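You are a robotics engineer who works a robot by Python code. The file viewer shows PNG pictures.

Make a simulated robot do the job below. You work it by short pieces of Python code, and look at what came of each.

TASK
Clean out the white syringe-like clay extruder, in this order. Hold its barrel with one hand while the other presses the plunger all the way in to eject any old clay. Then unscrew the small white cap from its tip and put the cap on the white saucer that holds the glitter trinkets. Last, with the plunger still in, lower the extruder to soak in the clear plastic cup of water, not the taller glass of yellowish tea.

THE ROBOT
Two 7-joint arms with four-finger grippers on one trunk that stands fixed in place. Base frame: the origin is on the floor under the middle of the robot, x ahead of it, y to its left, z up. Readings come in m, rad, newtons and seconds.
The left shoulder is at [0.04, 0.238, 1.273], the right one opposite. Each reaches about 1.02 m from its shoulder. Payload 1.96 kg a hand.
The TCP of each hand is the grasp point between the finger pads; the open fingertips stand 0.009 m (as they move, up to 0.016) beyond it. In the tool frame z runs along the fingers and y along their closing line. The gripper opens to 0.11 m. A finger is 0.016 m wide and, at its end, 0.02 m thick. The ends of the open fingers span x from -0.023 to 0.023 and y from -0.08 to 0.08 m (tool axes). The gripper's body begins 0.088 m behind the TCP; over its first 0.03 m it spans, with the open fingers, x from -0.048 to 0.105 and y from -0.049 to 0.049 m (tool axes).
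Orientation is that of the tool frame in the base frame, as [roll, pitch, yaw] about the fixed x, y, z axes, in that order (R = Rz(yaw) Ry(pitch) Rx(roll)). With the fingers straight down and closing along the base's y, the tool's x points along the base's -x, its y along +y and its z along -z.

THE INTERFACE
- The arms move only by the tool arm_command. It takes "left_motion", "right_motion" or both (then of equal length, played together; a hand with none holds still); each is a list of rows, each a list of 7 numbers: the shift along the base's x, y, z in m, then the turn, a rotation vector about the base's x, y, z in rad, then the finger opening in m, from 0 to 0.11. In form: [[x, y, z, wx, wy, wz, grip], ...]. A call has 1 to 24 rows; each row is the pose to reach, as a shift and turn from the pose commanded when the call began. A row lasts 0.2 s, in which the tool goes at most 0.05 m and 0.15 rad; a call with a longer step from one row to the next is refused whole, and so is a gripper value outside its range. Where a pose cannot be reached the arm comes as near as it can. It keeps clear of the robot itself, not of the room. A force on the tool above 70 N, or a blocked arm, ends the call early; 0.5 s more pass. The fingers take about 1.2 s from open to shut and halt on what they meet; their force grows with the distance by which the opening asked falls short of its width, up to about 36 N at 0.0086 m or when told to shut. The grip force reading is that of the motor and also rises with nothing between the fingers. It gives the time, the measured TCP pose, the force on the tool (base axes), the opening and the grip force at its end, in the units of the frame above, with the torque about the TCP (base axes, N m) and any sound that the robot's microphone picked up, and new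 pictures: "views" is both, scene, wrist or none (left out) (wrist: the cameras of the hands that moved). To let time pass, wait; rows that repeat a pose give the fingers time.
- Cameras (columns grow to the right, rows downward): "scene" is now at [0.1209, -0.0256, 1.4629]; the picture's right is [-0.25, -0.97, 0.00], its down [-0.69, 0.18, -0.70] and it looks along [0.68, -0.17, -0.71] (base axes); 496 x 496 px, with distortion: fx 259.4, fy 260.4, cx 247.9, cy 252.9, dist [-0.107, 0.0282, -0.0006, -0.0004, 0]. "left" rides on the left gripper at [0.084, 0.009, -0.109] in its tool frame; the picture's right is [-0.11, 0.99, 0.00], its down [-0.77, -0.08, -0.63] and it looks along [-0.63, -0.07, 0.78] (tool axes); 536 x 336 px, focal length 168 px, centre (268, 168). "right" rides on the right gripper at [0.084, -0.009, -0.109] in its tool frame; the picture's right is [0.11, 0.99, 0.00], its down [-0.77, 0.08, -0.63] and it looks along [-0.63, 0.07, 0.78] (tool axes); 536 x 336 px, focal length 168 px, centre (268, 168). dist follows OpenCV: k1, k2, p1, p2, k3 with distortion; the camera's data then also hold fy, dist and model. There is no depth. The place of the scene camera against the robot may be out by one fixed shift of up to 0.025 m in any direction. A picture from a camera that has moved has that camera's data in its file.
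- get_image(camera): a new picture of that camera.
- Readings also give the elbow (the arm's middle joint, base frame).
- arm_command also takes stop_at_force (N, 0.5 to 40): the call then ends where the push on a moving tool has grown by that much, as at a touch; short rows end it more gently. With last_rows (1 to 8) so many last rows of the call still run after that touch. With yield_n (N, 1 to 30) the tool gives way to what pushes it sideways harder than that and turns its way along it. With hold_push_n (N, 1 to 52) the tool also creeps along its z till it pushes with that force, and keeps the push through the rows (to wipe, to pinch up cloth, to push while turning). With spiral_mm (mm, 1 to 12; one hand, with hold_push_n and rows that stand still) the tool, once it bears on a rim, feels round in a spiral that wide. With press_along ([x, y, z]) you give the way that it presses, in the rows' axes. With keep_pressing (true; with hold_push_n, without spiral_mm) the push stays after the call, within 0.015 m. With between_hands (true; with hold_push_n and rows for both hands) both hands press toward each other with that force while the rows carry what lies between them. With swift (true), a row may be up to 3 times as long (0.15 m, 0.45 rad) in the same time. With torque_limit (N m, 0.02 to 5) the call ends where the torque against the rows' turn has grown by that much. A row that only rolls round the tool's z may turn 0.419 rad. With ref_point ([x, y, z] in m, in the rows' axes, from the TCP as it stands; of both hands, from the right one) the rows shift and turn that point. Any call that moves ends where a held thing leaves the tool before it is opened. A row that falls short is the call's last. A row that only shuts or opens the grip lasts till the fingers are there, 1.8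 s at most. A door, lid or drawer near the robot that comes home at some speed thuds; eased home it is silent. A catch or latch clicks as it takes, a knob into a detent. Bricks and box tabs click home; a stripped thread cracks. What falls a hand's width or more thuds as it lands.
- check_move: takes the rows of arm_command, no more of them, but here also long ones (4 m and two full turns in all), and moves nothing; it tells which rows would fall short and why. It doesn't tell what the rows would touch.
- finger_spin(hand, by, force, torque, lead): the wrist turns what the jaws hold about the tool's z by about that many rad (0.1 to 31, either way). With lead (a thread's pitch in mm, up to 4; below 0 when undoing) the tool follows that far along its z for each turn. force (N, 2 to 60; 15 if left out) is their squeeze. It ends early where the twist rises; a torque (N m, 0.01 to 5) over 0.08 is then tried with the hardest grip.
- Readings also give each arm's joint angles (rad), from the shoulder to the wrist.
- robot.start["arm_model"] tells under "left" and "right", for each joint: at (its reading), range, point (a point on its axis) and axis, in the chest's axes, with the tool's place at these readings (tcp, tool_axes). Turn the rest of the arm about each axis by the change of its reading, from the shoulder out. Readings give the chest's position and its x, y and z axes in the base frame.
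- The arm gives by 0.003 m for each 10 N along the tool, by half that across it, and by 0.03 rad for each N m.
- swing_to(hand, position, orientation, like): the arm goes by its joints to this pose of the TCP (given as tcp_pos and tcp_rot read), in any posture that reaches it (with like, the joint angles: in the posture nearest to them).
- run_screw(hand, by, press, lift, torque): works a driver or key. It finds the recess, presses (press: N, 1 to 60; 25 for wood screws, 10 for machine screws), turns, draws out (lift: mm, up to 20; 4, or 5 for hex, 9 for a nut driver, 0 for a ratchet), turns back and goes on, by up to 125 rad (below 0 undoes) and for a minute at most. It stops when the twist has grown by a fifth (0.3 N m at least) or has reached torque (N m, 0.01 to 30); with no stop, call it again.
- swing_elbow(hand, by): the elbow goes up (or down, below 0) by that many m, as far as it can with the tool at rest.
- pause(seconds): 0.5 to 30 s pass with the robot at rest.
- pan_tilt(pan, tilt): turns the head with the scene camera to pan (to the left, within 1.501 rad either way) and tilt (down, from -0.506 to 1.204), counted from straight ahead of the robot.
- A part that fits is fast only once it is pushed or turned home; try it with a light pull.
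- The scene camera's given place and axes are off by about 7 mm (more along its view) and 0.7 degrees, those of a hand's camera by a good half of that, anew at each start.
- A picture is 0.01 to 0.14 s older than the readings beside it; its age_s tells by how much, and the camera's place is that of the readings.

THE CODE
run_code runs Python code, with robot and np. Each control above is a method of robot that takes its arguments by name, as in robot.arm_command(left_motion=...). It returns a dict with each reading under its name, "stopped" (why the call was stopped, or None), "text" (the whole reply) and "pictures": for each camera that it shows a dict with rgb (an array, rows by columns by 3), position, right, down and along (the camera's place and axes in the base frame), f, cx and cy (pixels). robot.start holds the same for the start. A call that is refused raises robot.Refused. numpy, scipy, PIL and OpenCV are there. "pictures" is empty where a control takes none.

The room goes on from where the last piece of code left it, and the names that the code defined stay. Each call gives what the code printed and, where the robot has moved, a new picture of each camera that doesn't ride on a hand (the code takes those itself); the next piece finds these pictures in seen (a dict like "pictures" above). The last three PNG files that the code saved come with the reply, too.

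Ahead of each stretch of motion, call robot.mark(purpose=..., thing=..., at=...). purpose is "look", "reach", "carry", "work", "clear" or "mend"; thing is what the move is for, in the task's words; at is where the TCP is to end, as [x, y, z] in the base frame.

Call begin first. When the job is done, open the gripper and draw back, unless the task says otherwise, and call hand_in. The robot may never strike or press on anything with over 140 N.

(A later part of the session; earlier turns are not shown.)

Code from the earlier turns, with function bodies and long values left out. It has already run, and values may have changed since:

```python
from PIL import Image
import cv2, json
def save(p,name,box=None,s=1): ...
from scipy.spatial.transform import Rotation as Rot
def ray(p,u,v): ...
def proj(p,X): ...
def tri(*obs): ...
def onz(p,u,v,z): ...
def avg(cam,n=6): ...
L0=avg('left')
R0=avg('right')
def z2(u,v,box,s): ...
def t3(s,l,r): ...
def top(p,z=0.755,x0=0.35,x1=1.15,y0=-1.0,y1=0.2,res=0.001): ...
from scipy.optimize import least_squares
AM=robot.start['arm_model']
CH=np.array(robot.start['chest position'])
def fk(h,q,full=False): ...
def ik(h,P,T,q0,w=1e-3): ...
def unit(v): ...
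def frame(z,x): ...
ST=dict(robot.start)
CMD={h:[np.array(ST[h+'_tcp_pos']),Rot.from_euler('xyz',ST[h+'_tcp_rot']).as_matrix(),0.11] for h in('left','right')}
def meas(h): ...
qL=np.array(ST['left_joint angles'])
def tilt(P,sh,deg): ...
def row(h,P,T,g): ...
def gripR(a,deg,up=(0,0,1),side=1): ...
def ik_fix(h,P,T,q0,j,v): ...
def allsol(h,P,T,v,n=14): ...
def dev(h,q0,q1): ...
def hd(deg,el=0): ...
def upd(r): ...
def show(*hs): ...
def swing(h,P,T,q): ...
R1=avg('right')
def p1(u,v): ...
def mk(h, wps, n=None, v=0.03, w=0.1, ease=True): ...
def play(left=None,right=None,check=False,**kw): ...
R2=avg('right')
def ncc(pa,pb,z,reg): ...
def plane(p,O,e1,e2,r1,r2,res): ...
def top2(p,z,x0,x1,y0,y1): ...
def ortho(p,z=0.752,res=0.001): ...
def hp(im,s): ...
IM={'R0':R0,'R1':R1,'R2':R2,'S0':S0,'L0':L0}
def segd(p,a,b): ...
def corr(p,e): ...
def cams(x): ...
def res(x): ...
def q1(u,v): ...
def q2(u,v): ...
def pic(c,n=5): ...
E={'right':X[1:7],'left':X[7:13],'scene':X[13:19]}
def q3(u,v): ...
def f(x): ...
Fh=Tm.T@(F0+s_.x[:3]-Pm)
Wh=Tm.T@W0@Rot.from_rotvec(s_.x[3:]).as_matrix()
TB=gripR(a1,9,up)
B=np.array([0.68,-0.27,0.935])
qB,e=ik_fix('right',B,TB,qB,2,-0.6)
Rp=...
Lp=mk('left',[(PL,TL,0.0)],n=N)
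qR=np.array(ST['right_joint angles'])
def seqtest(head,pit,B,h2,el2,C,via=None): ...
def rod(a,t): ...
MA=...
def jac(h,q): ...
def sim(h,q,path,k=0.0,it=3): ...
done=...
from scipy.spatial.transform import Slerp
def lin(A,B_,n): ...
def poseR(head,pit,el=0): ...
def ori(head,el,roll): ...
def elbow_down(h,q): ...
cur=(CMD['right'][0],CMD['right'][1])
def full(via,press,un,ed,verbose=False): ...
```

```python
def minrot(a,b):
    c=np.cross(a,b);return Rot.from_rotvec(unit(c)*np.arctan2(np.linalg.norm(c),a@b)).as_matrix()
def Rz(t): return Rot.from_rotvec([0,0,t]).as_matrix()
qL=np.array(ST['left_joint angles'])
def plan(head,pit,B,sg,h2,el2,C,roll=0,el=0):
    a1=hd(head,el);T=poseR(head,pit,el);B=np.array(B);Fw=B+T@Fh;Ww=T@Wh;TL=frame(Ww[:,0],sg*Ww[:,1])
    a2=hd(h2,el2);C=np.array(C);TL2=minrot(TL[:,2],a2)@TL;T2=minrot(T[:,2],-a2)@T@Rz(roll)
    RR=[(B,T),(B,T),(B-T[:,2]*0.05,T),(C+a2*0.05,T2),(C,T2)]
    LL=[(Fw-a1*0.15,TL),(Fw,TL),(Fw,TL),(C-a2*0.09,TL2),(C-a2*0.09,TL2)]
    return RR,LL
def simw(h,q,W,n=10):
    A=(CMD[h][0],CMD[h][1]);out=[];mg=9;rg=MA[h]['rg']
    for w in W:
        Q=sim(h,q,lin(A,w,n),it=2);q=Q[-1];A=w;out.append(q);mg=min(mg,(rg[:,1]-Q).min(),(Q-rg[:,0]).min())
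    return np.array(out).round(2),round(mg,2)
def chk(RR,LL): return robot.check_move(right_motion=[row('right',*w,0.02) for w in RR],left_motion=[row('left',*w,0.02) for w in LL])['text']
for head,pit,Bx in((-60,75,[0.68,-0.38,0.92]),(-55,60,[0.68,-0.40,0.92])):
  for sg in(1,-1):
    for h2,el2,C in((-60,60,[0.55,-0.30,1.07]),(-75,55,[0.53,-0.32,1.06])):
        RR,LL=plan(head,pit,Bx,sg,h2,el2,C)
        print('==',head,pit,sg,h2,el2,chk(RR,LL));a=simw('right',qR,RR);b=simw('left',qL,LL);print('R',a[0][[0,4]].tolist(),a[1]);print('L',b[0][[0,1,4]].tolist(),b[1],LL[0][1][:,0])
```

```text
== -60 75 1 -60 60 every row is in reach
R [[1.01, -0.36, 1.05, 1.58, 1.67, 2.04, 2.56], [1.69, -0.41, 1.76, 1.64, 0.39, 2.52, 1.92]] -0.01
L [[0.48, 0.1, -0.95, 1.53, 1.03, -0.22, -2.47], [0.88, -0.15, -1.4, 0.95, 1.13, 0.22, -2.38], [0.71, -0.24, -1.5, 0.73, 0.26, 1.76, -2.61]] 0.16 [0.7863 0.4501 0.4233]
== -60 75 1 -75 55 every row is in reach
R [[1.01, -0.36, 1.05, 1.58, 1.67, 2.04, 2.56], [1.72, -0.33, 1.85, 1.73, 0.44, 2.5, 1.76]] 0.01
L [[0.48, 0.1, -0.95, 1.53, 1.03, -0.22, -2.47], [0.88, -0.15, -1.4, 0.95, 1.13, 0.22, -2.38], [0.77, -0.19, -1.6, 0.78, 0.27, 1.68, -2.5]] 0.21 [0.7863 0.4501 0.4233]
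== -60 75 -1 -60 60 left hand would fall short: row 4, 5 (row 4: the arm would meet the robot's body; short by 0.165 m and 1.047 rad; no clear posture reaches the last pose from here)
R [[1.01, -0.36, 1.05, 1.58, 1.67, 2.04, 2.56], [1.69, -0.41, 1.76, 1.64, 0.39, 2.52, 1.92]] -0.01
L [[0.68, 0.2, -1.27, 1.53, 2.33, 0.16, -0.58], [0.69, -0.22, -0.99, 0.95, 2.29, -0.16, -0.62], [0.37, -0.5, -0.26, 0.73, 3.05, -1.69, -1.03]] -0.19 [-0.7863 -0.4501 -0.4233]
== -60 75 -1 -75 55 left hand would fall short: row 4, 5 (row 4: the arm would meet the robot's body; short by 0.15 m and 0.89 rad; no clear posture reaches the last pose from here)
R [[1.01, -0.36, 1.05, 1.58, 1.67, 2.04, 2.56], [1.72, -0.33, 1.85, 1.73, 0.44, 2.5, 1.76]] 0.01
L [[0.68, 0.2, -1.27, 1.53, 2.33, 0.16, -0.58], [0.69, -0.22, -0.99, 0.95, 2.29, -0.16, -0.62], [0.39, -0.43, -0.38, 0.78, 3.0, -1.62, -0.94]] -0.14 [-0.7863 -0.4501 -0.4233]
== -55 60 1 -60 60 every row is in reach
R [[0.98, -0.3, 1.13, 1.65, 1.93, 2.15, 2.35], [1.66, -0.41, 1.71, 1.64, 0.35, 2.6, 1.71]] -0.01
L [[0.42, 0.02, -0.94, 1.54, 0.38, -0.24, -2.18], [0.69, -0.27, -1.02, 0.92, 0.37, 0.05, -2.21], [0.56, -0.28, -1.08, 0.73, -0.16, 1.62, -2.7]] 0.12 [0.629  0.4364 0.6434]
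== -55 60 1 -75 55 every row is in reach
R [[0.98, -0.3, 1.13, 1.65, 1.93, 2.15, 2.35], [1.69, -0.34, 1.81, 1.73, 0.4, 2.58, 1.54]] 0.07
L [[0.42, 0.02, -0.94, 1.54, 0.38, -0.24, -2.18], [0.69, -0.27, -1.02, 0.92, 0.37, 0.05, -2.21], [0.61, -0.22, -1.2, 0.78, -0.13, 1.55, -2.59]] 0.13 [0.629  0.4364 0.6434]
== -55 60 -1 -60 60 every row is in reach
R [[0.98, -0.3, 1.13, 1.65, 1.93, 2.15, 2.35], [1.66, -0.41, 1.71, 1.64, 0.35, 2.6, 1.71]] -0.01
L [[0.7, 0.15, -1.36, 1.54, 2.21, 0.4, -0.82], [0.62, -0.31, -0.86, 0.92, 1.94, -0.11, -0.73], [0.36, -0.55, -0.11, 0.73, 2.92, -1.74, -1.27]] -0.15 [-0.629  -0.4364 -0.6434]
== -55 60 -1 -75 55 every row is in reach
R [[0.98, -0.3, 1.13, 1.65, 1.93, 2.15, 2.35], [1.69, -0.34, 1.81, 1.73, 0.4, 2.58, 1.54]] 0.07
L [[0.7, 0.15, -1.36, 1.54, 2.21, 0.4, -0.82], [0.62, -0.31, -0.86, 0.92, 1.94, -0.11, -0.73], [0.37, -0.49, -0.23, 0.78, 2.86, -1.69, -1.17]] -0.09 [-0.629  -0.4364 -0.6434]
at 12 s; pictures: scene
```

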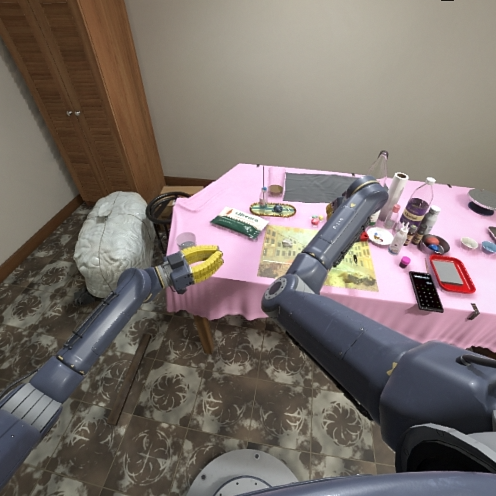

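```python
Pc=np.array([0.83,0.02,0.865]);Tc0=tilt(Pc,(0.04,.238),20);Ps=np.array([0.735,-0.76,0.79]);Ts0=tilt(Ps,(0.04,-.238),42)
def fullplan(*a,**k):
    RR,LL=plan(*a,**k);C,T2=RR[-1];PL2,TL2=LL[-1]
    Ts=minrot(T2[:,2],Ts0[:,2])@T2
    Tm_=minrot(TL2[:,2],hd(-50,-10))@TL2;Tc=minrot(Tm_[:,2],Tc0[:,2])@Tm_
    RR+=[(C,T2@Rz(0.7)),(C,T2@Rz(-0.8)),(C,T2@Rz(-1.6)),(C,T2@Rz(-2.0)),(C-T2[:,2]*0.04,T2),(Ps+[0,0,0.1],Ts0),(Ps,Ts0),(Ps,Ts0),(Ps,Ts0),(Ps,Ts0)]
    LL+=[LL[-1]]*7+[(np.array([0.68,-0.17,1.0]),Tm_),(Pc-Tc[:,2]*0.11,Tc),(Pc,Tc)]
    return RR,LL
for head,pit,Bx,el in((-60,70,[0.68,-0.39,0.91],-10),(-55,75,[0.68,-0.39,0.90],-10)):
  for sg in(1,):
    for h2,el2,C in((-60,60,[0.55,-0.30,1.07]),(-75,55,[0.53,-0.32,1.06]),(-80,60,[0.48,-0.36,1.06]),(-65,55,[0.52,-0.38,1.04]),(-90,65,[0.46,-0.34,1.07])):
        RR,LL=fullplan(head,pit,Bx,sg,h2,el2,C,el=el)
        print('==',head,pit,sg,h2,el2,chk(RR,LL));a=simw('right',qR,RR);b=simw('left',qL,LL);print('R',a[0][[0,4,11]].tolist(),a[1],RR[4][1][:,0]);print('L',b[0][[0,1,4,12,14]].tolist(),b[1],LL[-1][1][:,0])
```

```text
== -60 70 1 -60 60 every row is in reach
R [[1.04, -0.27, 1.12, 1.5, 1.67, 2.24, 2.47], [1.67, -0.41, 1.74, 1.64, 0.37, 2.56, 1.9], [0.97, 0.42, 1.09, 0.42, 2.45, 0.72, 2.68]] -0.02 [-0.463   0.7321  0.4997]
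L [[0.57, 0.1, -0.99, 1.63, 0.66, -0.53, -1.94], [0.81, -0.18, -1.17, 1.01, 0.73, -0.18, -2.07], [0.61, -0.26, -1.24, 0.73, 0.01, 1.66, -2.56], [0.51, -0.07, -0.57, 1.61, 0.79, -0.82, -2.09], [1.07, -0.1, -0.61, 0.64, 0.87, -1.54, -1.83]] 0.14 [0.8706 0.4143 0.2653]
== -60 70 1 -75 55 every row is in reach
R [[1.04, -0.27, 1.12, 1.5, 1.67, 2.24, 2.47], [1.71, -0.33, 1.83, 1.73, 0.42, 2.54, 1.75], [0.97, 0.42, 1.11, 0.42, 2.44, 0.72, 2.67]] 0.05 [-0.4943  0.6759  0.5467]
L [[0.57, 0.1, -0.99, 1.63, 0.66, -0.53, -1.94], [0.81, -0.18, -1.17, 1.01, 0.73, -0.18, -2.07], [0.68, -0.2, -1.38, 0.78, 0.06, 1.6, -2.45], [0.52, -0.07, -0.58, 1.61, 0.79, -0.82, -2.09], [1.07, -0.1, -0.62, 0.64, 0.88, -1.53, -1.84]] 0.2 [0.8736 0.4067 0.2671]
== -60 70 1 -80 60 left hand would fall short: row 4, 5, 6, 7, 8, 9, 10, 11, 12, 14, 15 (row 4: the arm would meet the robot's body; short by 0.028 m and 0.192 rad; another posture of the arm reaches the last pose)
R [[1.04, -0.27, 1.12, 1.5, 1.67, 2.24, 2.47], [1.69, -0.31, 1.76, 1.9, 0.47, 2.45, 1.63], [0.97, 0.42, 1.11, 0.42, 2.44, 0.72, 2.67]] 0.08 [-0.5018  0.7294  0.465 ]
L [[0.57, 0.1, -0.99, 1.63, 0.66, -0.53, -1.94], [0.81, -0.18, -1.17, 1.01, 0.73, -0.18, -2.07], [0.67, -0.38, -1.44, 0.51, -0.07, 1.87, -2.57], [0.51, -0.08, -0.56, 1.61, 0.79, -0.82, -2.09], [1.07, -0.1, -0.61, 0.64, 0.87, -1.54, -1.83]] 0.02 [0.8692 0.4178 0.2645]
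== -60 70 1 -65 55 left hand would fall short: row 4, 5, 6, 7, 8, 9, 10, 11, 12, 13 (row 4: the arm would meet the robot's body; short by 0.032 m and 0.244 rad; another posture of the arm reaches the last pose)
R [[1.04, -0.27, 1.12, 1.5, 1.67, 2.24, 2.47], [1.66, -0.21, 1.82, 1.61, 0.35, 2.51, 1.76], [0.98, 0.42, 1.13, 0.42, 2.42, 0.71, 2.66]] 0.09 [-0.4671  0.6775  0.5682]
L [[0.57, 0.1, -0.99, 1.63, 0.66, -0.53, -1.94], [0.81, -0.18, -1.17, 1.01, 0.73, -0.18, -2.07], [0.63, -0.43, -1.34, 0.43, -0.0, 1.75, -2.57], [0.53, -0.05, -0.6, 1.61, 0.78, -0.8, -2.07], [1.08, -0.09, -0.65, 0.64, 0.9, -1.53, -1.83]] -0.03 [0.8743 0.405  0.2675]
== -60 70 1 -90 65 left hand would fall short: row 4, 5, 6, 7, 8, 9, 10, 11, 12, 13 (row 4: the arm would meet the robot's body; short by 0.046 m and 0.332 rad; another posture of the arm reaches the last pose)
R [[1.04, -0.27, 1.12, 1.5, 1.67, 2.24, 2.47], [1.68, -0.41, 1.69, 2.07, 0.56, 2.42, 1.59], [0.97, 0.42, 1.1, 0.42, 2.45, 0.72, 2.67]] -0.01 [-0.5056  0.7819  0.3646]
L [[0.57, 0.1, -0.99, 1.63, 0.66, -0.53, -1.94], [0.81, -0.18, -1.17, 1.01, 0.73, -0.18, -2.07], [0.69, -0.44, -1.48, 0.38, -0.19, 2.14, -2.66], [0.51, -0.07, -0.57, 1.61, 0.79, -0.82, -2.07], [1.07, -0.1, -0.62, 0.64, 0.88, -1.54, -1.81]] -0.03 [0.8635 0.4314 0.2612]
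== -55 75 1 -60 60 left hand would fall short: row 14, 15 (row 14: joint 3, 5 at its end (1 is at the shoulder); short by 0.119 m and 0.681 rad; another posture of the arm reaches the last pose)
R [[1.03, -0.25, 1.08, 1.42, 1.6, 2.26, 2.41], [1.67, -0.41, 1.73, 1.64, 0.37, 2.56, 1.82], [0.96, 0.42, 1.08, 0.42, 2.46, 0.72, 2.68]] -0.02 [-0.5276  0.6891  0.4968]
L [[0.51, 0.07, -1.0, 1.66, 0.38, -0.57, -1.62], [0.72, -0.23, -1.06, 1.03, 0.35, -0.24, -1.72], [0.52, -0.3, -0.97, 0.73, -0.27, 1.6, -2.38], [0.7, 0.13, -0.92, 1.61, 0.57, -0.62, -1.57], [1.17, -0.01, -1.09, 0.64, 1.25, -1.4, -1.69]] 0.1 [0.8542 0.4527 0.2559]
== -55 75 1 -75 55 every row is in reach
R [[1.03, -0.25, 1.08, 1.42, 1.6, 2.26, 2.41], [1.7, -0.33, 1.83, 1.73, 0.42, 2.55, 1.67], [0.97, 0.42, 1.1, 0.42, 2.44, 0.72, 2.67]] 0.05 [-0.5553  0.6387  0.5326]
L [[0.51, 0.07, -1.0, 1.66, 0.38, -0.57, -1.62], [0.72, -0.23, -1.06, 1.03, 0.35, -0.24, -1.72], [0.58, -0.23, -1.12, 0.78, -0.21, 1.53, -2.26], [0.7, 0.13, -0.92, 1.61, 0.56, -0.62, -1.57], [1.17, -0.01, -1.1, 0.64, 1.25, -1.4, -1.69]] 0.17 [0.8557 0.4494 0.2567]
== -55 75 1 -80 60 left hand would fall short: row 4, 5, 6, 7, 8, 9, 10, 11, 12, 14, 15 (row 4: the arm would meet the robot's body; short by 0.027 m and 0.192 rad; another posture of the arm reaches the last pose)
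R [[1.03, -0.25, 1.08, 1.42, 1.6, 2.26, 2.41], [1.69, -0.31, 1.76, 1.9, 0.47, 2.45, 1.55], [0.97, 0.42, 1.1, 0.42, 2.44, 0.72, 2.67]] 0.08 [-0.5668  0.6905  0.4494]
L [[0.51, 0.07, -1.0, 1.66, 0.38, -0.57, -1.62], [0.72, -0.23, -1.06, 1.03, 0.35, -0.24, -1.72], [0.6, -0.4, -1.17, 0.51, -0.33, 1.83, -2.43], [0.7, 0.13, -0.92, 1.61, 0.56, -0.62, -1.56], [1.17, -0.01, -1.1, 0.64, 1.25, -1.4, -1.68]] 0.0 [0.8531 0.455  0.2553]
== -55 75 1 -65 55 left hand would fall short: row 4, 5, 6, 7, 8, 9, 10, 11, 12, 14, 15 (row 4: the arm would meet the robot's body; short by 0.028 m and 0.227 rad; another posture of the arm reaches the last pose)
R [[1.03, -0.25, 1.08, 1.42, 1.6, 2.26, 2.41], [1.65, -0.21, 1.81, 1.61, 0.35, 2.52, 1.68], [0.97, 0.42, 1.12, 0.42, 2.43, 0.72, 2.67]] 0.09 [-0.5278  0.6378  0.5609]
L [[0.51, 0.07, -1.0, 1.66, 0.38, -0.57, -1.62], [0.72, -0.23, -1.06, 1.03, 0.35, -0.24, -1.72], [0.57, -0.46, -1.06, 0.43, -0.3, 1.71, -2.44], [0.71, 0.14, -0.94, 1.61, 0.55, -0.61, -1.54], [1.18, -0.01, -1.12, 0.64, 1.27, -1.39, -1.69]] -0.05 [0.8562 0.4482 0.257 ]
== -55 75 1 -90 65 left hand would fall short: row 4, 5, 6, 7, 8, 9, 10, 11, 12, 14, 15 (row 4: the arm would meet the robot's body; short by 0.037 m and 0.262 rad; another posture of the arm reaches the last pose)
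R [[1.03, -0.25, 1.08, 1.42, 1.6, 2.26, 2.41], [1.68, -0.41, 1.69, 2.07, 0.55, 2.43, 1.51], [0.97, 0.42, 1.09, 0.42, 2.45, 0.72, 2.67]] -0.01 [-0.5748  0.7416  0.3458]
L [[0.51, 0.07, -1.0, 1.66, 0.38, -0.57, -1.62], [0.72, -0.23, -1.06, 1.03, 0.35, -0.24, -1.72], [0.64, -0.45, -1.22, 0.38, -0.44, 2.1, -2.54], [0.71, 0.14, -0.93, 1.61, 0.55, -0.61, -1.53], [1.18, -0.01, -1.12, 0.64, 1.27, -1.39, -1.67]] -0.04 [0.8499 0.462  0.2535]
at 12 s; pictures: scene
```

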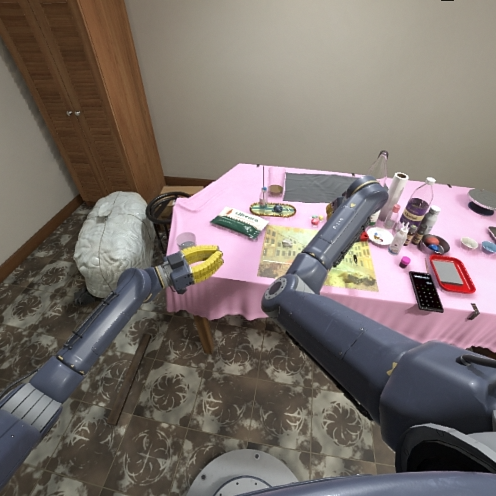

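```python
B=np.array([0.665,-0.37,0.90])
RR,LL=fullplan(-60,70,B,1,-75,55,[0.53,-0.32,1.06],el=-10);t=chk(RR,LL);print(t)
TB=RR[0][1];PL,TL=LL[0];N=22
Rp=mk('right',[(B,TB,0.008)],n=16);Rp+=[Rp[-1]]*(N-16);Lp=mk('left',[(PL+TL[:,2]*0.015,TL,0.0)],n=N)
th=np.array([p+T@(Fh-Wh[:,0]*0.088) for p,T,g in Rp]);lt=np.array([p+T[:,2]*0.012 for p,T,g in Lp])
print(np.linalg.norm(th-lt,axis=1).round(3),th[:,2].min(),Rot.from_matrix(TL@CMD['left'][1].T).magnitude())
t2=play(Lp,Rp,check=True);print(t2)
if t.startswith('every') and t2.startswith('every'):
    robot.mark(purpose='carry',thing='clay extruder',at=B.tolist())
    r=play(Lp,Rp);show('left','right')
    R6=pic('right');save(R6,'r.png',s=2);L6=pic('left');save(L6,'l.png',s=2);S6=pic('scene');save(S6,'s.png',(210,200,370,320),6)
```

```text
every row is in reach
[0.385 0.369 0.35  0.328 0.304 0.28  0.254 0.228 0.203 0.178 0.154 0.131 0.111 0.092 0.076 0.063 0.056 0.051 0.045 0.041 0.038 0.035] 0.8631892773597358 2.0848086541544886
every row is in reach
t 17.2 stopped None
left ('tcp_pos', [0.5785, -0.2187, 0.9252]) ('tcp_rot', [1.777, -0.516, 0.422]) ('wrist_force', [-0.5, -0.3, -0.2]) ('ft_torque', [0.01, 0.0, 0.03]) ('finger_gap', 0.0) ('finger_force', 27.8) ('joint angles', [0.531, 0.11, -0.979, 1.648, 0.658, -0.524, -1.972]) ('elbow', [0.282, 0.2577, 0.9031])
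right ('tcp_pos', [0.6649, -0.3689, 0.8997]) ('tcp_rot', [2.801, -0.027, 2.039]) ('wrist_force', [0.1, -1.1, -0.2]) ('ft_torque', [-0.05, -0.01, 0.01]) ('finger_gap', 0.0192) ('finger_force', 26.0) ('joint angles', [1.005, -0.323, 1.114, 1.574, 1.66, 2.25, 2.456]) ('elbow', [0.4113, -0.1217, 1.0555])
at 17 s; pictures: scene, r.png, l.png, s.png
```

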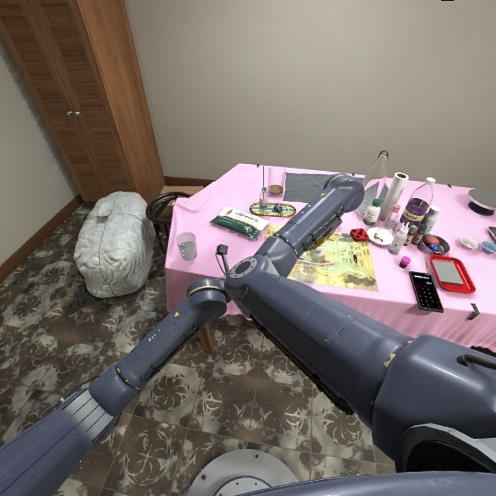

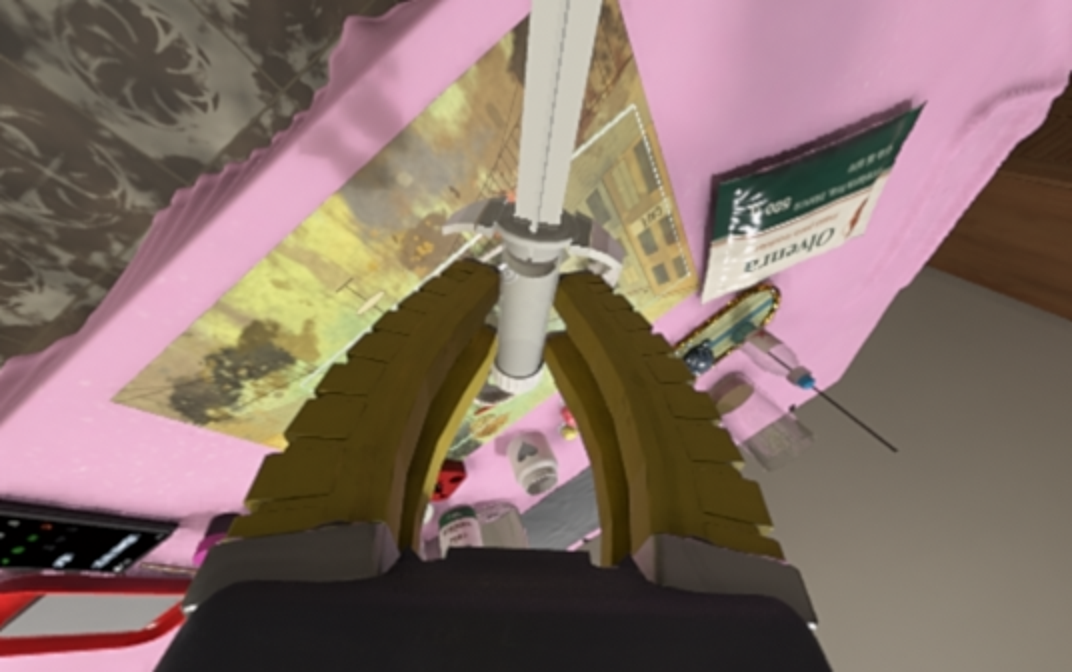

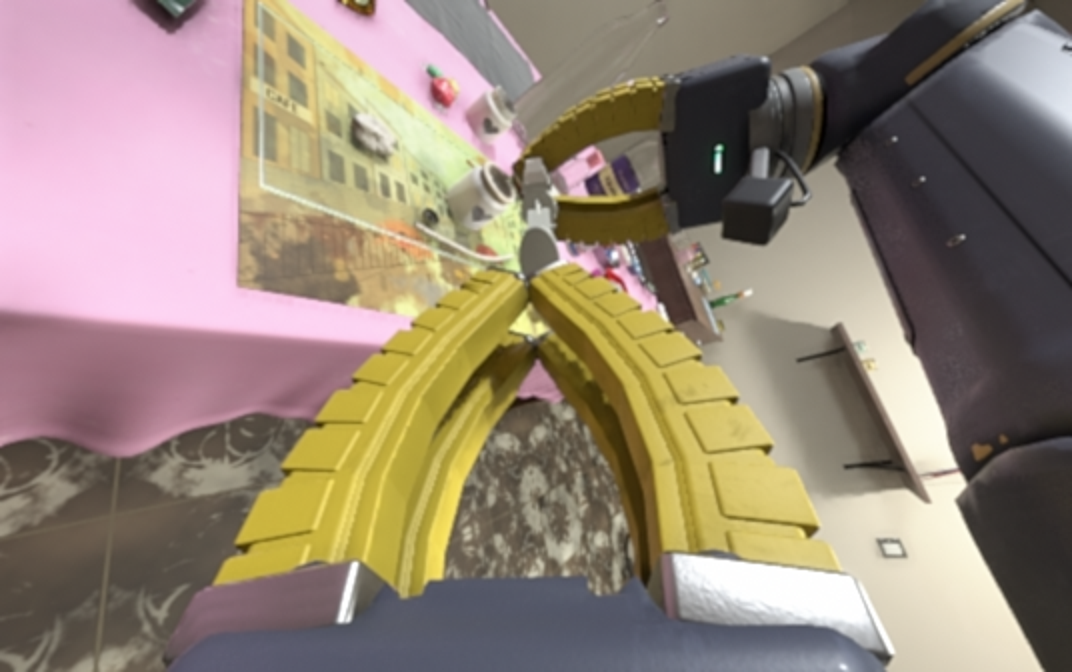

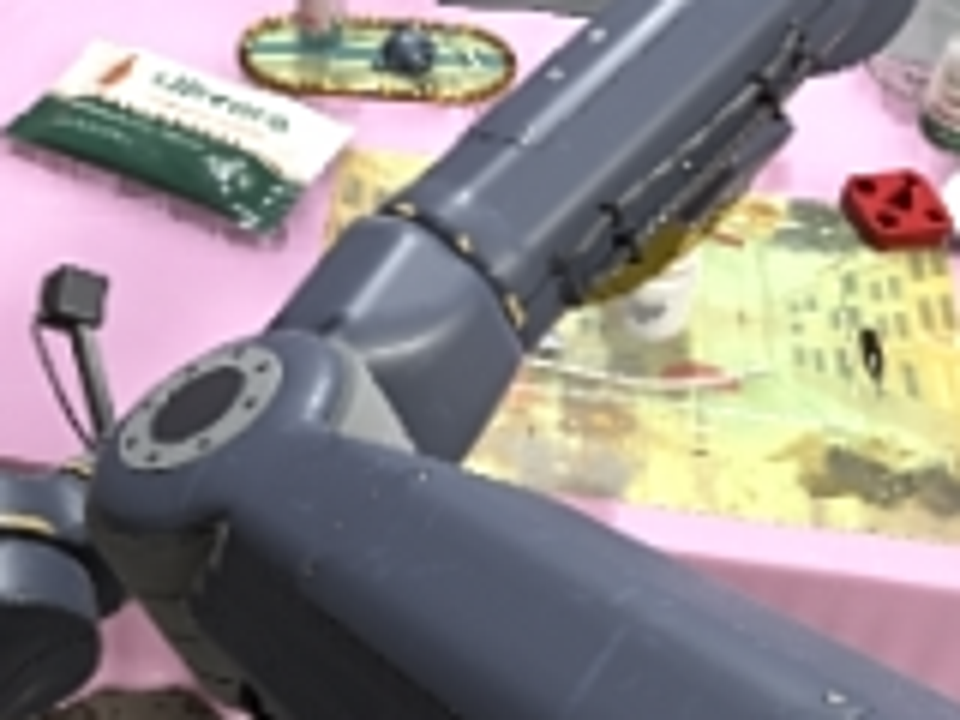

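```python
def overlay(p,pts,name,box,s):
    im=Image.fromarray(np.asarray(p['rgb']).astype(np.uint8)).crop(box);im=np.array(im.resize((int(im.width*s),int(im.height*s)),Image.BICUBIC))
    for P_,c in pts:
        for X_ in np.atleast_2d(P_):
            u=(proj(p,X_)+0.5-np.array(box[:2]))*s;cv2.circle(im,(int(u[0]),int(u[1])),2,c,-1)
    Image.fromarray(im).save(name)
def ring(F,W,s,r,n=24): t=np.linspace(0,2*np.pi,n,endpoint=False);return F+W[:,0]*s+r*(np.outer(np.cos(t),W[:,1])+np.outer(np.sin(t),W[:,2]))
def model(F,W,sp): return [(ring(F,W,0,0.0125),(255,0,0)),(ring(F,W,sp,0.014),(0,0,255)),(ring(F,W,0.082,0.013),(0,160,0)),([F+W@np.array([0.0083,a*0.030,b*0.0067]) for a in(1,-1) for b in(1,-1)],(255,0,255))]
Pm,Tm=meas('right');Fw=Pm+Tm@Fh;Ww=Tm@Wh;Pl,Tl=meas('left')
tips=([Pl+Tl@np.array([x,0,z]) for x in(0.023,0.007,-0.007,-0.023) for z in(0,0.01)],(0,255,255))
overlay(L6,model(Fw,Ww,-0.083)+[tips],'l.png',(230,65,310,185),9)
overlay(R6,model(Fw,Ww,-0.083),'r.png',(205,0,325,210),5)
print(Tl.T@(Fw-Pl),Tl.T@Ww)
```

```text
[ 0.0002 -0.002   0.1333] [[-0.0043  1.      0.0034]
 [-0.     -0.0034  1.    ]
 [ 1.      0.0043  0.    ]]
at 17 s; pictures: l.png, r.png
```

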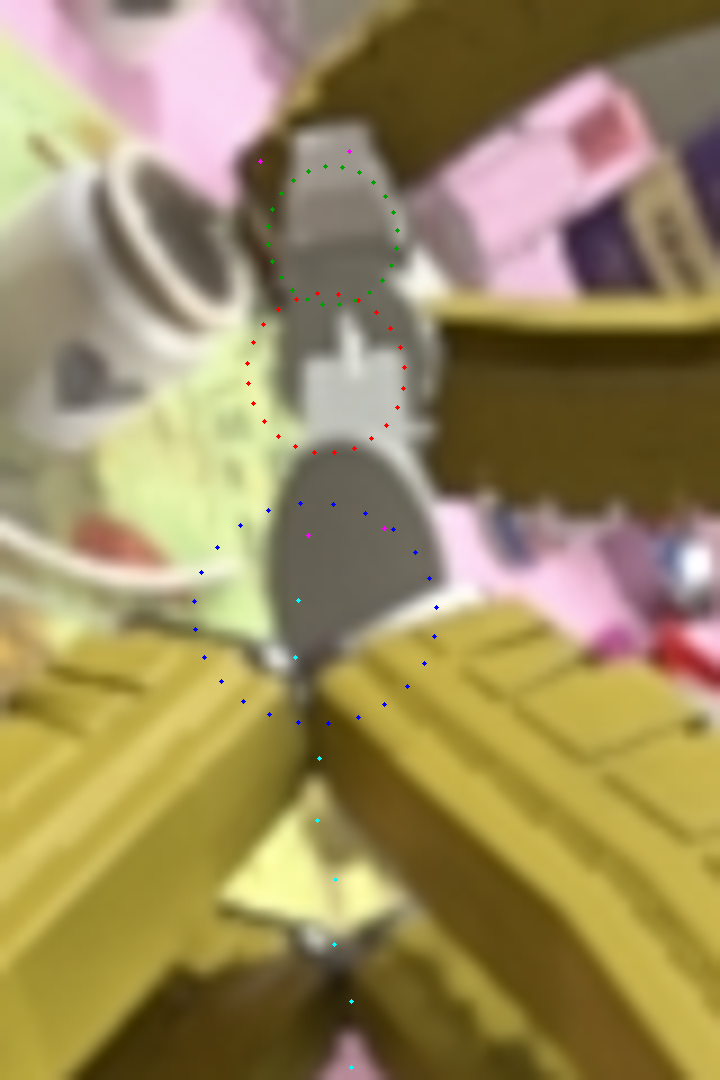

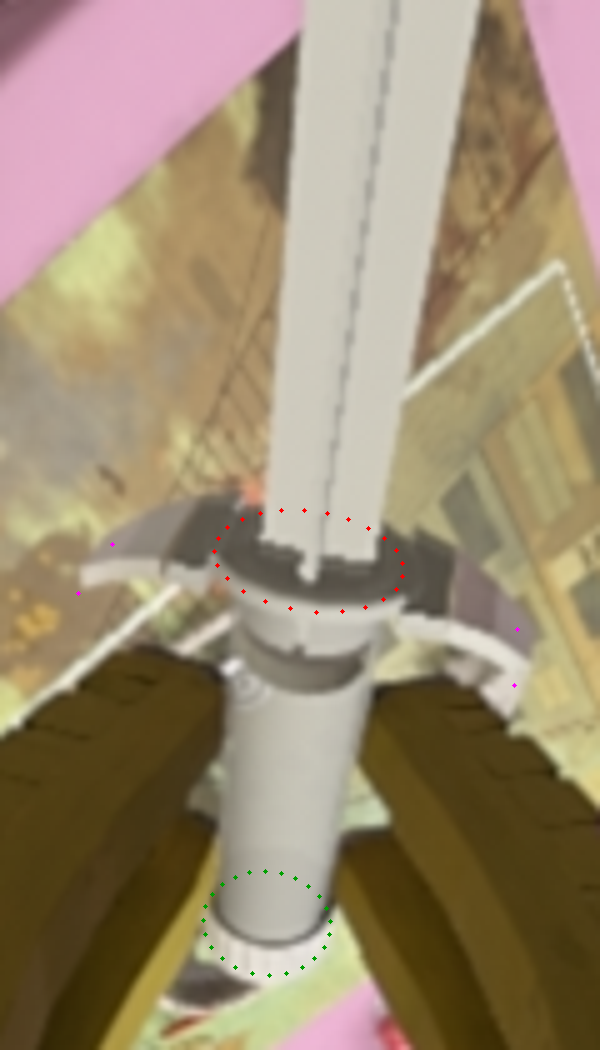

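```python
MT={}
for h,p in(('left',L0),('right',R0)):
    P=np.array(robot.start[h+'_tcp_pos']);T=Rot.from_euler('xyz',robot.start[h+'_tcp_rot']).as_matrix();c=corr(p,E[h])
    MT[h]=(T.T@(c['position']-P),T.T@np.c_[c['right'],c['down'],c['along']])
def tcp_of(h,p):
    T=Rot.from_matrix(np.c_[p['right'],p['down'],p['along']]@MT[h][1].T).as_matrix();return p['position']-T@MT[h][0],T
Pm,Tm=tcp_of('right',R6);Pl,Tl=tcp_of('left',L6)
print(Pm-CMD['right'][0],Pl-CMD['left'][0],Rot.from_matrix(Tm@CMD['right'][1].T).as_rotvec(),Rot.from_matrix(Tl@CMD['left'][1].T).as_rotvec())
save(L6,'l.png',(245,70,295,145),14);save(R6,'r.png',(212,85,322,205),9)
```

```text
[-0.0014  0.0026  0.0008] [ 0.0019 -0.0019  0.0039] [-0.0025  0.0041 -0.0016] [-0.0007 -0.0007  0.0034]
at 17 s; pictures: l.png, r.png
```

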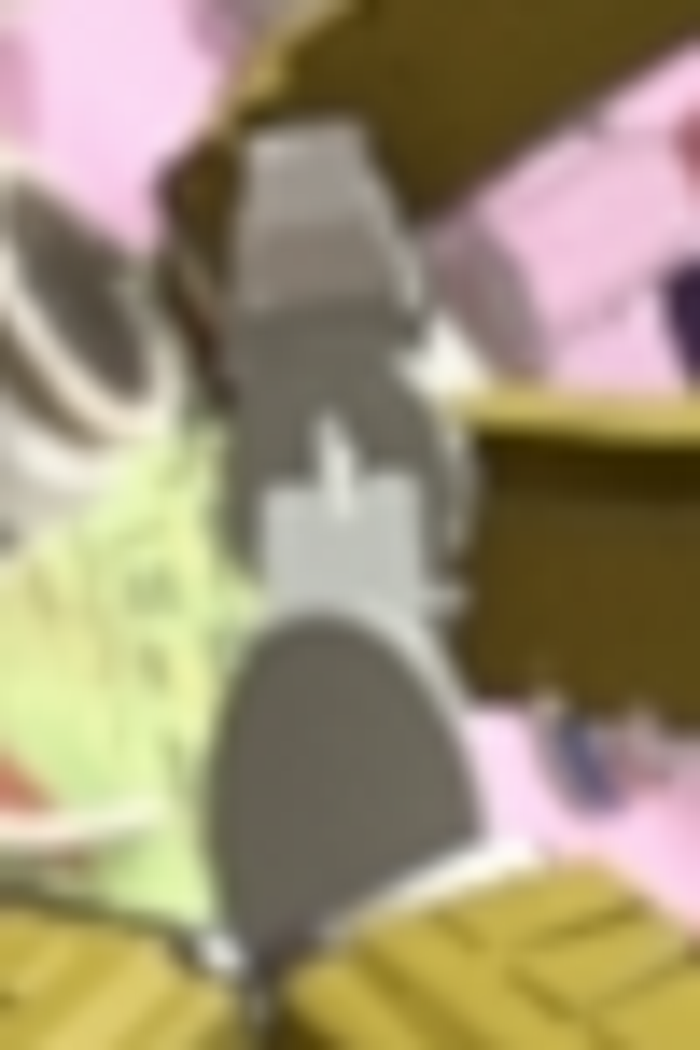

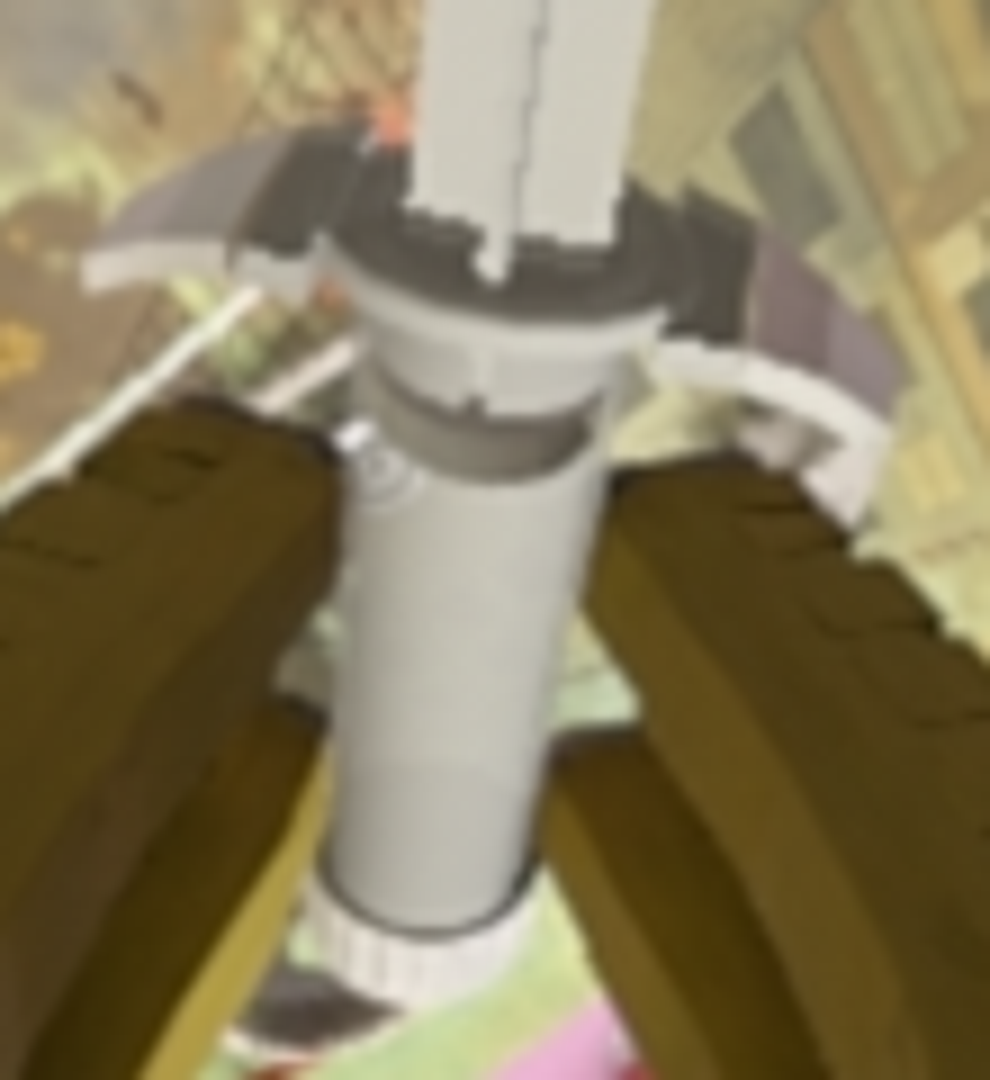

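```python
def rel(p,P,rpy):
    T=Rot.from_euler('xyz',rpy).as_matrix();return T.T@(p['position']-np.array(P)),T.T@p['along'],T.T@p['right']
print(rel(R0,[0.2666,-0.6357,1.1493],[-3.141,0,-3.141]))
print(rel(R1,[0.7026,-0.5639,0.8706],[-3.141,0.159,2.909]))
print(rel(R2,[0.7271,-0.5652,0.8059],[3.14,0.191,2.918]))
print(rel(IM['R3'],[0.7248,-0.5627,0.783],[3.14,0.16,2.916]))
for i in range(3):
    g=robot.get_image(camera='right');print(rel(g['pictures']['right'],ST['right_tcp_pos'],ST['right_tcp_rot']))
print(rel(L0,[0.6696,0.0416,1.0586],[-3.141,0,2.727]))
for i in range(2):
    g=robot.get_image(camera='left');print(rel(g['pictures']['left'],ST['left_tcp_pos'],ST['left_tcp_rot']))
print(g.keys(),meas('left')[0]-CMD['left'][0],meas('right')[0]-CMD['right'][0])
```

```text
(array([ 0.0811, -0.0077, -0.1086]), array([-0.6264,  0.0677,  0.7765]), array([ 0.1061,  0.9944, -0.0011]))
(array([ 0.0823, -0.0077, -0.1098]), array([-0.6257,  0.0673,  0.7771]), array([ 0.1068,  0.9943, -0.0002]))
(array([ 0.0842, -0.0093, -0.1092]), array([-0.6247,  0.0666,  0.778 ]), array([0.107 , 0.9942, 0.0009]))
(array([ 0.0826, -0.0079, -0.1099]), array([-0.6264,  0.0656,  0.7767]), array([0.1053, 0.9944, 0.001 ]))
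(array([ 0.0831, -0.0076, -0.1098]), array([-0.6268,  0.0666,  0.7764]), array([0.1064, 0.9944, 0.0007]))
(array([ 0.0831, -0.0076, -0.1098]), array([-0.6268,  0.0666,  0.7764]), array([0.1064, 0.9944, 0.0007]))
(array([ 0.0831, -0.0076, -0.1098]), array([-0.6268,  0.0666,  0.7764]), array([0.1064, 0.9944, 0.0007]))
(array([ 0.0828,  0.0088, -0.1111]), array([-0.6277, -0.0671,  0.7755]), array([-0.1076,  0.9942, -0.0011]))
(array([ 0.0852,  0.0104, -0.1102]), array([-0.6268, -0.0678,  0.7762]), array([-0.1067,  0.9942,  0.0006]))
(array([ 0.0852,  0.0104, -0.1102]), array([-0.6268, -0.0678,  0.7762]), array([-0.1067,  0.9942,  0.0006]))
dict_keys(['stopped', 'text', 'taken', 'pictures']) [-0.0001 -0.0014  0.0016] [-0.0001  0.0011 -0.0003]
at 17 s; pictures: none, as the robot has not moved
```

```python
def mount(sg):
    al=unit([-0.6263,-sg*0.067,0.7767]);rt=unit([-sg*0.1064,0.9943,0]);rt=unit(rt-al*(al@rt));return np.array([0.0838,sg*0.0089,-0.1093]),np.c_[rt,np.cross(al,rt),al]
MN={'left':mount(1),'right':mount(-1)}
def hp_(h,n=5):
    p=avg(h,n);Pm,Tm=meas(h);Pc_=p['position']-Tm@MN[h][0]
    P=(Pm+Pc_+2*CMD[h][0])/4 if np.linalg.norm(ST[h+'_wrist_force'])<3 else (Pm+Pc_)/2
    p['position']=P+Tm@MN[h][0];p['right'],p['down'],p['along']=(Tm@MN[h][1]).T
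    p=corr(p,E[h]);p['P']=P;p['T']=Tm;return p
R6=hp_('right');L6=hp_('left')
lb=((245,70),14);rb=((212,85),9)
def f(x):
    F=R6['P']+R6['T']@(Fh+x[:3]);W=R6['T']@Wh@Rot.from_rotvec(x[3:6]).as_matrix();sp=x[6]
    l=corr(L6,x[7:13]);r_=corr(R6,x[13:19])
    o=[(l,lb,(338,483),(0,0.0007,0)),(l,lb,(306,128),(0.0083,0.030,0)),(l,lb,(346,845),(sp,0,0)),
       (r_,rb,(410,205),(0,-.007,.0007)),(r_,rb,(612,245),(0,.007,.0007)),(r_,rb,(85,288),(.0083,-.030,.006)),(r_,rb,(878,455),(.0083,.030,.006)),(r_,rb,(305,885),(.082,-.0132,0.001)),(r_,rb,(542,905),(.082,.0132,0.001))]
    return np.r_[np.concatenate([(proj(c,F+W@np.array(X_))-z2(*uv,*b))/0.7 for c,b,uv,X_ in o]),x[7:]/np.array(([.002]*3+[.003]*3)*2),x[:3]/0.003,x[4:6]/0.03,(sp+0.083)/0.003,(Fh[1]+x[1])/0.0005]
s_=least_squares(f,np.r_[np.zeros(6),-0.083,np.zeros(12)]);x=s_.x;print(x,s_.fun[:18])
Fh2=Fh+x[:3];Wh2=Wh@Rot.from_rotvec(x[3:6]).as_matrix()
Fw=R6['P']+R6['T']@Fh2;Ww=R6['T']@Wh2
print(Fh2,L6['T'].T@(Fw-L6['P']),L6['T'].T@(Fw+Ww[:,0]*x[6]-L6['P']),L6['T'].T@Ww)
for nm,uv,zz in(('pad',(346,845),0.050),('padtop',(325,612),0.050),('padl',(212,850),0.05),('fl',(338,483),0.133)):
    o,d=ray(L6,*z2(*uv,*lb));o=L6['T'].T@(o-L6['P']);d=L6['T'].T@d;print(nm,o+d*(zz-o[2])/d[2])
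```

```text
[ 0.0016  0.0009 -0.0016 -0.0238  0.0053 -0.0053 -0.0824 -0.0011  0.0007  0.0006 -0.0004 -0.0005 -0.0004  0.0011  0.0012  0.0002 -0.0004  0.0003
  0.0002] [ 0.2338 -0.7866 -0.4403  0.7634 -0.033   0.1057  0.4299  0.7374 -1.226   0.4138  0.022   0.0412  1.2129 -1.035   0.3116 -2.2441 -0.7653  2.167 ]
[ 0.0441 -0.0001 -0.001 ] [0.0014 0.0002 0.1326] [0.0022 0.0006 0.0502] [[-0.0098  0.9996  0.0271]
 [-0.0052 -0.0272  0.9996]
 [ 0.9999  0.0096  0.0054]]
pad [0.0032 0.002  0.05  ]
padtop [0.0205 0.0022 0.05  ]
padl [ 0.0038 -0.0078  0.05  ]
fl [0.0021 0.0012 0.133 ]
at 17 s; pictures: none, as the robot has not moved
```

```python
Fh,Wh=Fh2,Wh2
a1=Ww[:,0];TL=frame(a1,Ww[:,1]);Fl=Fw+(CMD['left'][0]-L6['P'])+TL@np.array([0.0003,0.0005,0])
robot.mark(purpose='work',thing='plunger of the clay extruder',at=(Fl-a1*0.015).tolist())
r=play(left=mk('left',[(Fl-a1*0.100,TL,0.0)],n=2));show('left')
r=play(left=mk('left',[(Fl-a1*0.035,TL,0.0)],n=13,ease=False),stop_at_force=18);show('left','right');print(r['text'][-400:])
R7=hp_('right');L7=hp_('left');save(L7,'l.png',(200,70,340,200),6);save(R7,'r.png',(190,0,350,210),4.5)
```

```text
t 18.1 stopped None
left ('tcp_pos', [0.5953, -0.2463, 0.9222]) ('tcp_rot', [1.783, -0.484, 0.418]) ('wrist_force', [0.6, -0.3, 0.2]) ('ft_torque', [0.01, 0.0, -0.03]) ('finger_gap', 0.0) ('finger_force', 27.9) ('joint angles', [0.583, 0.052, -1.004, 1.538, 0.677, -0.487, -1.97]) ('elbow', [0.2984, 0.2337, 0.9135])
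t 21.2 stopped None
left ('tcp_pos', [0.6285, -0.3009, 0.9074]) ('tcp_rot', [1.783, -0.485, 0.418]) ('wrist_force', [-0.9, 1.3, 0.2]) ('ft_torque', [0.01, -0.03, -0.01]) ('finger_gap', 0.0) ('finger_force', 28.8) ('joint angles', [0.672, -0.065, -1.059, 1.286, 0.7, -0.353, -2.039]) ('elbow', [0.3268, 0.1836, 0.9372])
right ('tcp_pos', [0.6653, -0.3696, 0.8995]) ('tcp_rot', [2.798, -0.029, 2.042]) ('wrist_force', [0.8, -0.8, -0.3]) ('ft_torque', [0.01, 0.02, 0.03]) ('finger_gap', 0.0175) ('finger_force', 37.0) ('joint angles', [1.005, -0.321, 1.117, 1.573, 1.665, 2.251, 2.452]) ('elbow', [0.412, -0.1267, 1.054])
0.3]
right_ft_torque: [0.01, 0.02, 0.03]
right_finger_gap: 0.0175
right_finger_force: 37.0
right_joint angles: [1.005, -0.321, 1.117, 1.573, 1.665, 2.251, 2.452]
right_elbow: [0.412, -0.1267, 1.054]
left joints allow a turn about the tool's z of: [4.014, -0.873]
chest position: [-0.0005, 0.0001, 1.2733]
chest axes: [[1.0, 0.0, 0.0], [0.0, 1.0, 0.0], [0.0, 0.0, 1.0]]
head pan, tilt: [-0.248, 0.796]
at 21 s; pictures: scene, l.png, r.png
```

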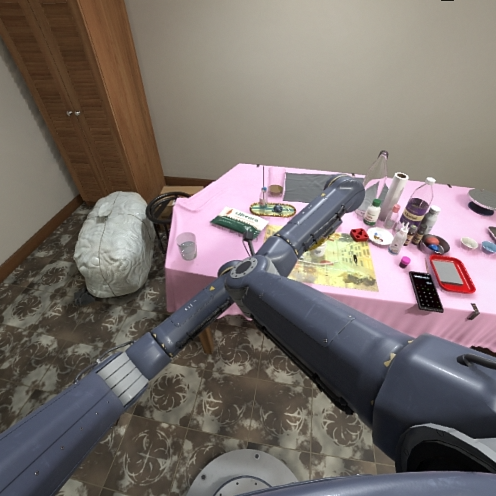

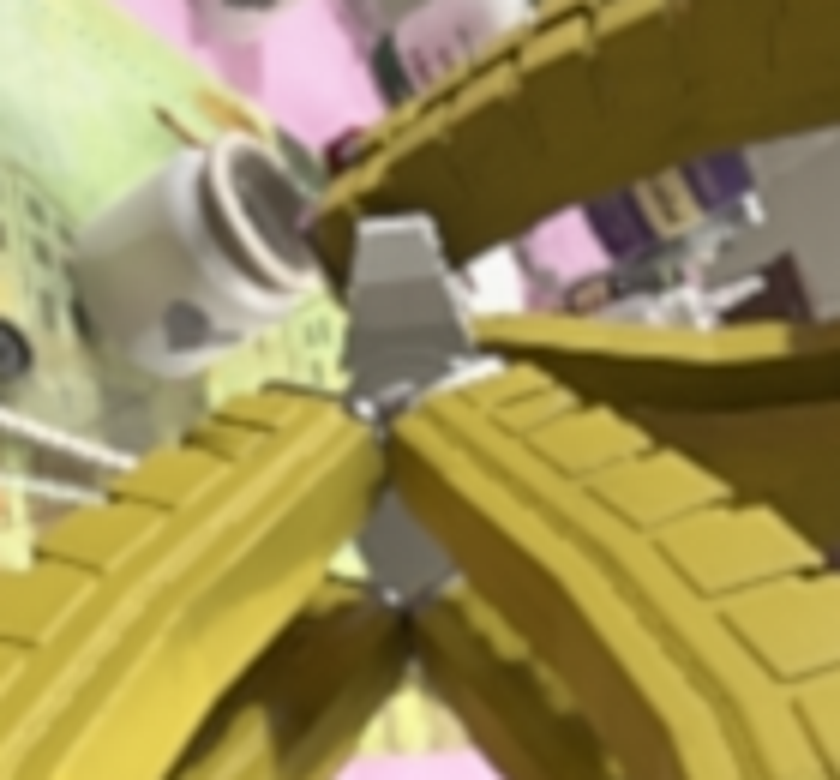

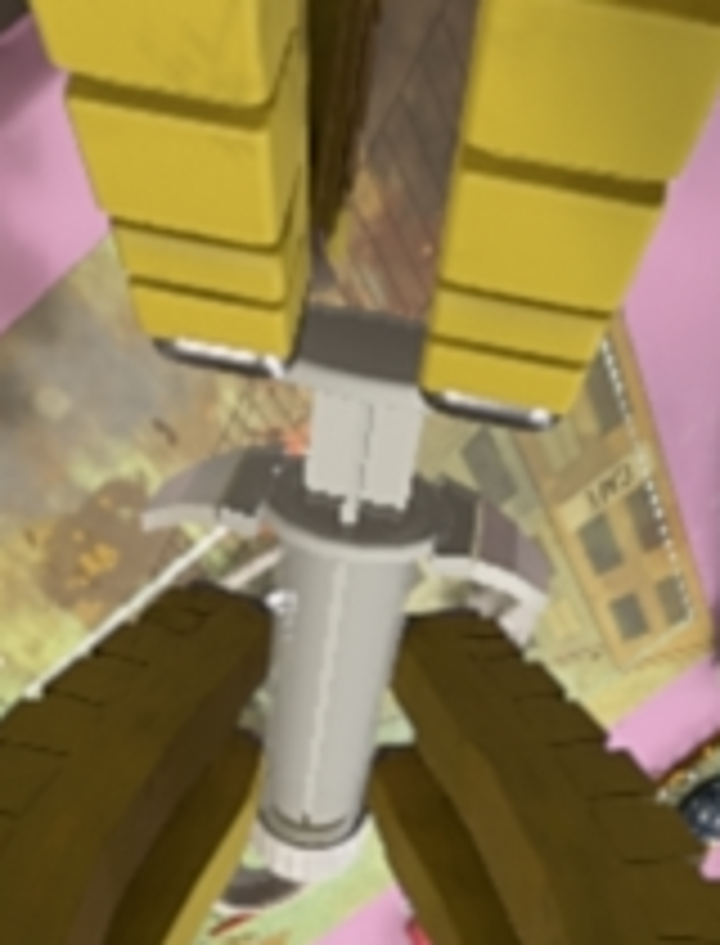

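```python
r=play(left=mk('left',[(Fl-a1*0.007,TL,0.0)],n=14,ease=False),stop_at_force=6);show('left','right');print((meas('left')[0]-Fl)@a1,np.array(ST['left_wrist_force'])@a1)
R8=hp_('right');L8=hp_('left');save(L8,'l.png',(200,70,340,200),6);save(R8,'r.png',(200,50,340,210),6)
```

```text
t 22.9 stopped stopped in row 6 (left hand): the force on the tool changed by as much as was asked; the commanded pose now lies on the row's line, as far along as the tool got
left ('tcp_pos', [0.6309, -0.3062, 0.9068]) ('tcp_rot', [1.783, -0.484, 0.418]) ('wrist_force', [-1.7, 1.6, 1.5]) ('ft_torque', [-0.05, -0.01, -0.01]) ('finger_gap', 0.0) ('finger_force', 28.5) ('joint angles', [0.684, -0.077, -1.07, 1.26, 0.7, -0.337, -2.04]) ('elbow', [0.3306, 0.1752, 0.9445])
right ('tcp_pos', [0.6646, -0.3715, 0.8994]) ('tcp_rot', [2.795, -0.029, 2.041]) ('wrist_force', [1.2, -0.8, -1.2]) ('ft_torque', [0.01, 0.02, -0.01]) ('finger_gap', 0.0175) ('finger_force', 37.4) ('joint angles', [1.005, -0.318, 1.117, 1.569, 1.669, 2.248, 2.456]) ('elbow', [0.4116, -0.1305, 1.0528])
-0.028234376904232635 -2.473902657862737
at 23 s; pictures: scene, l.png, r.png
```

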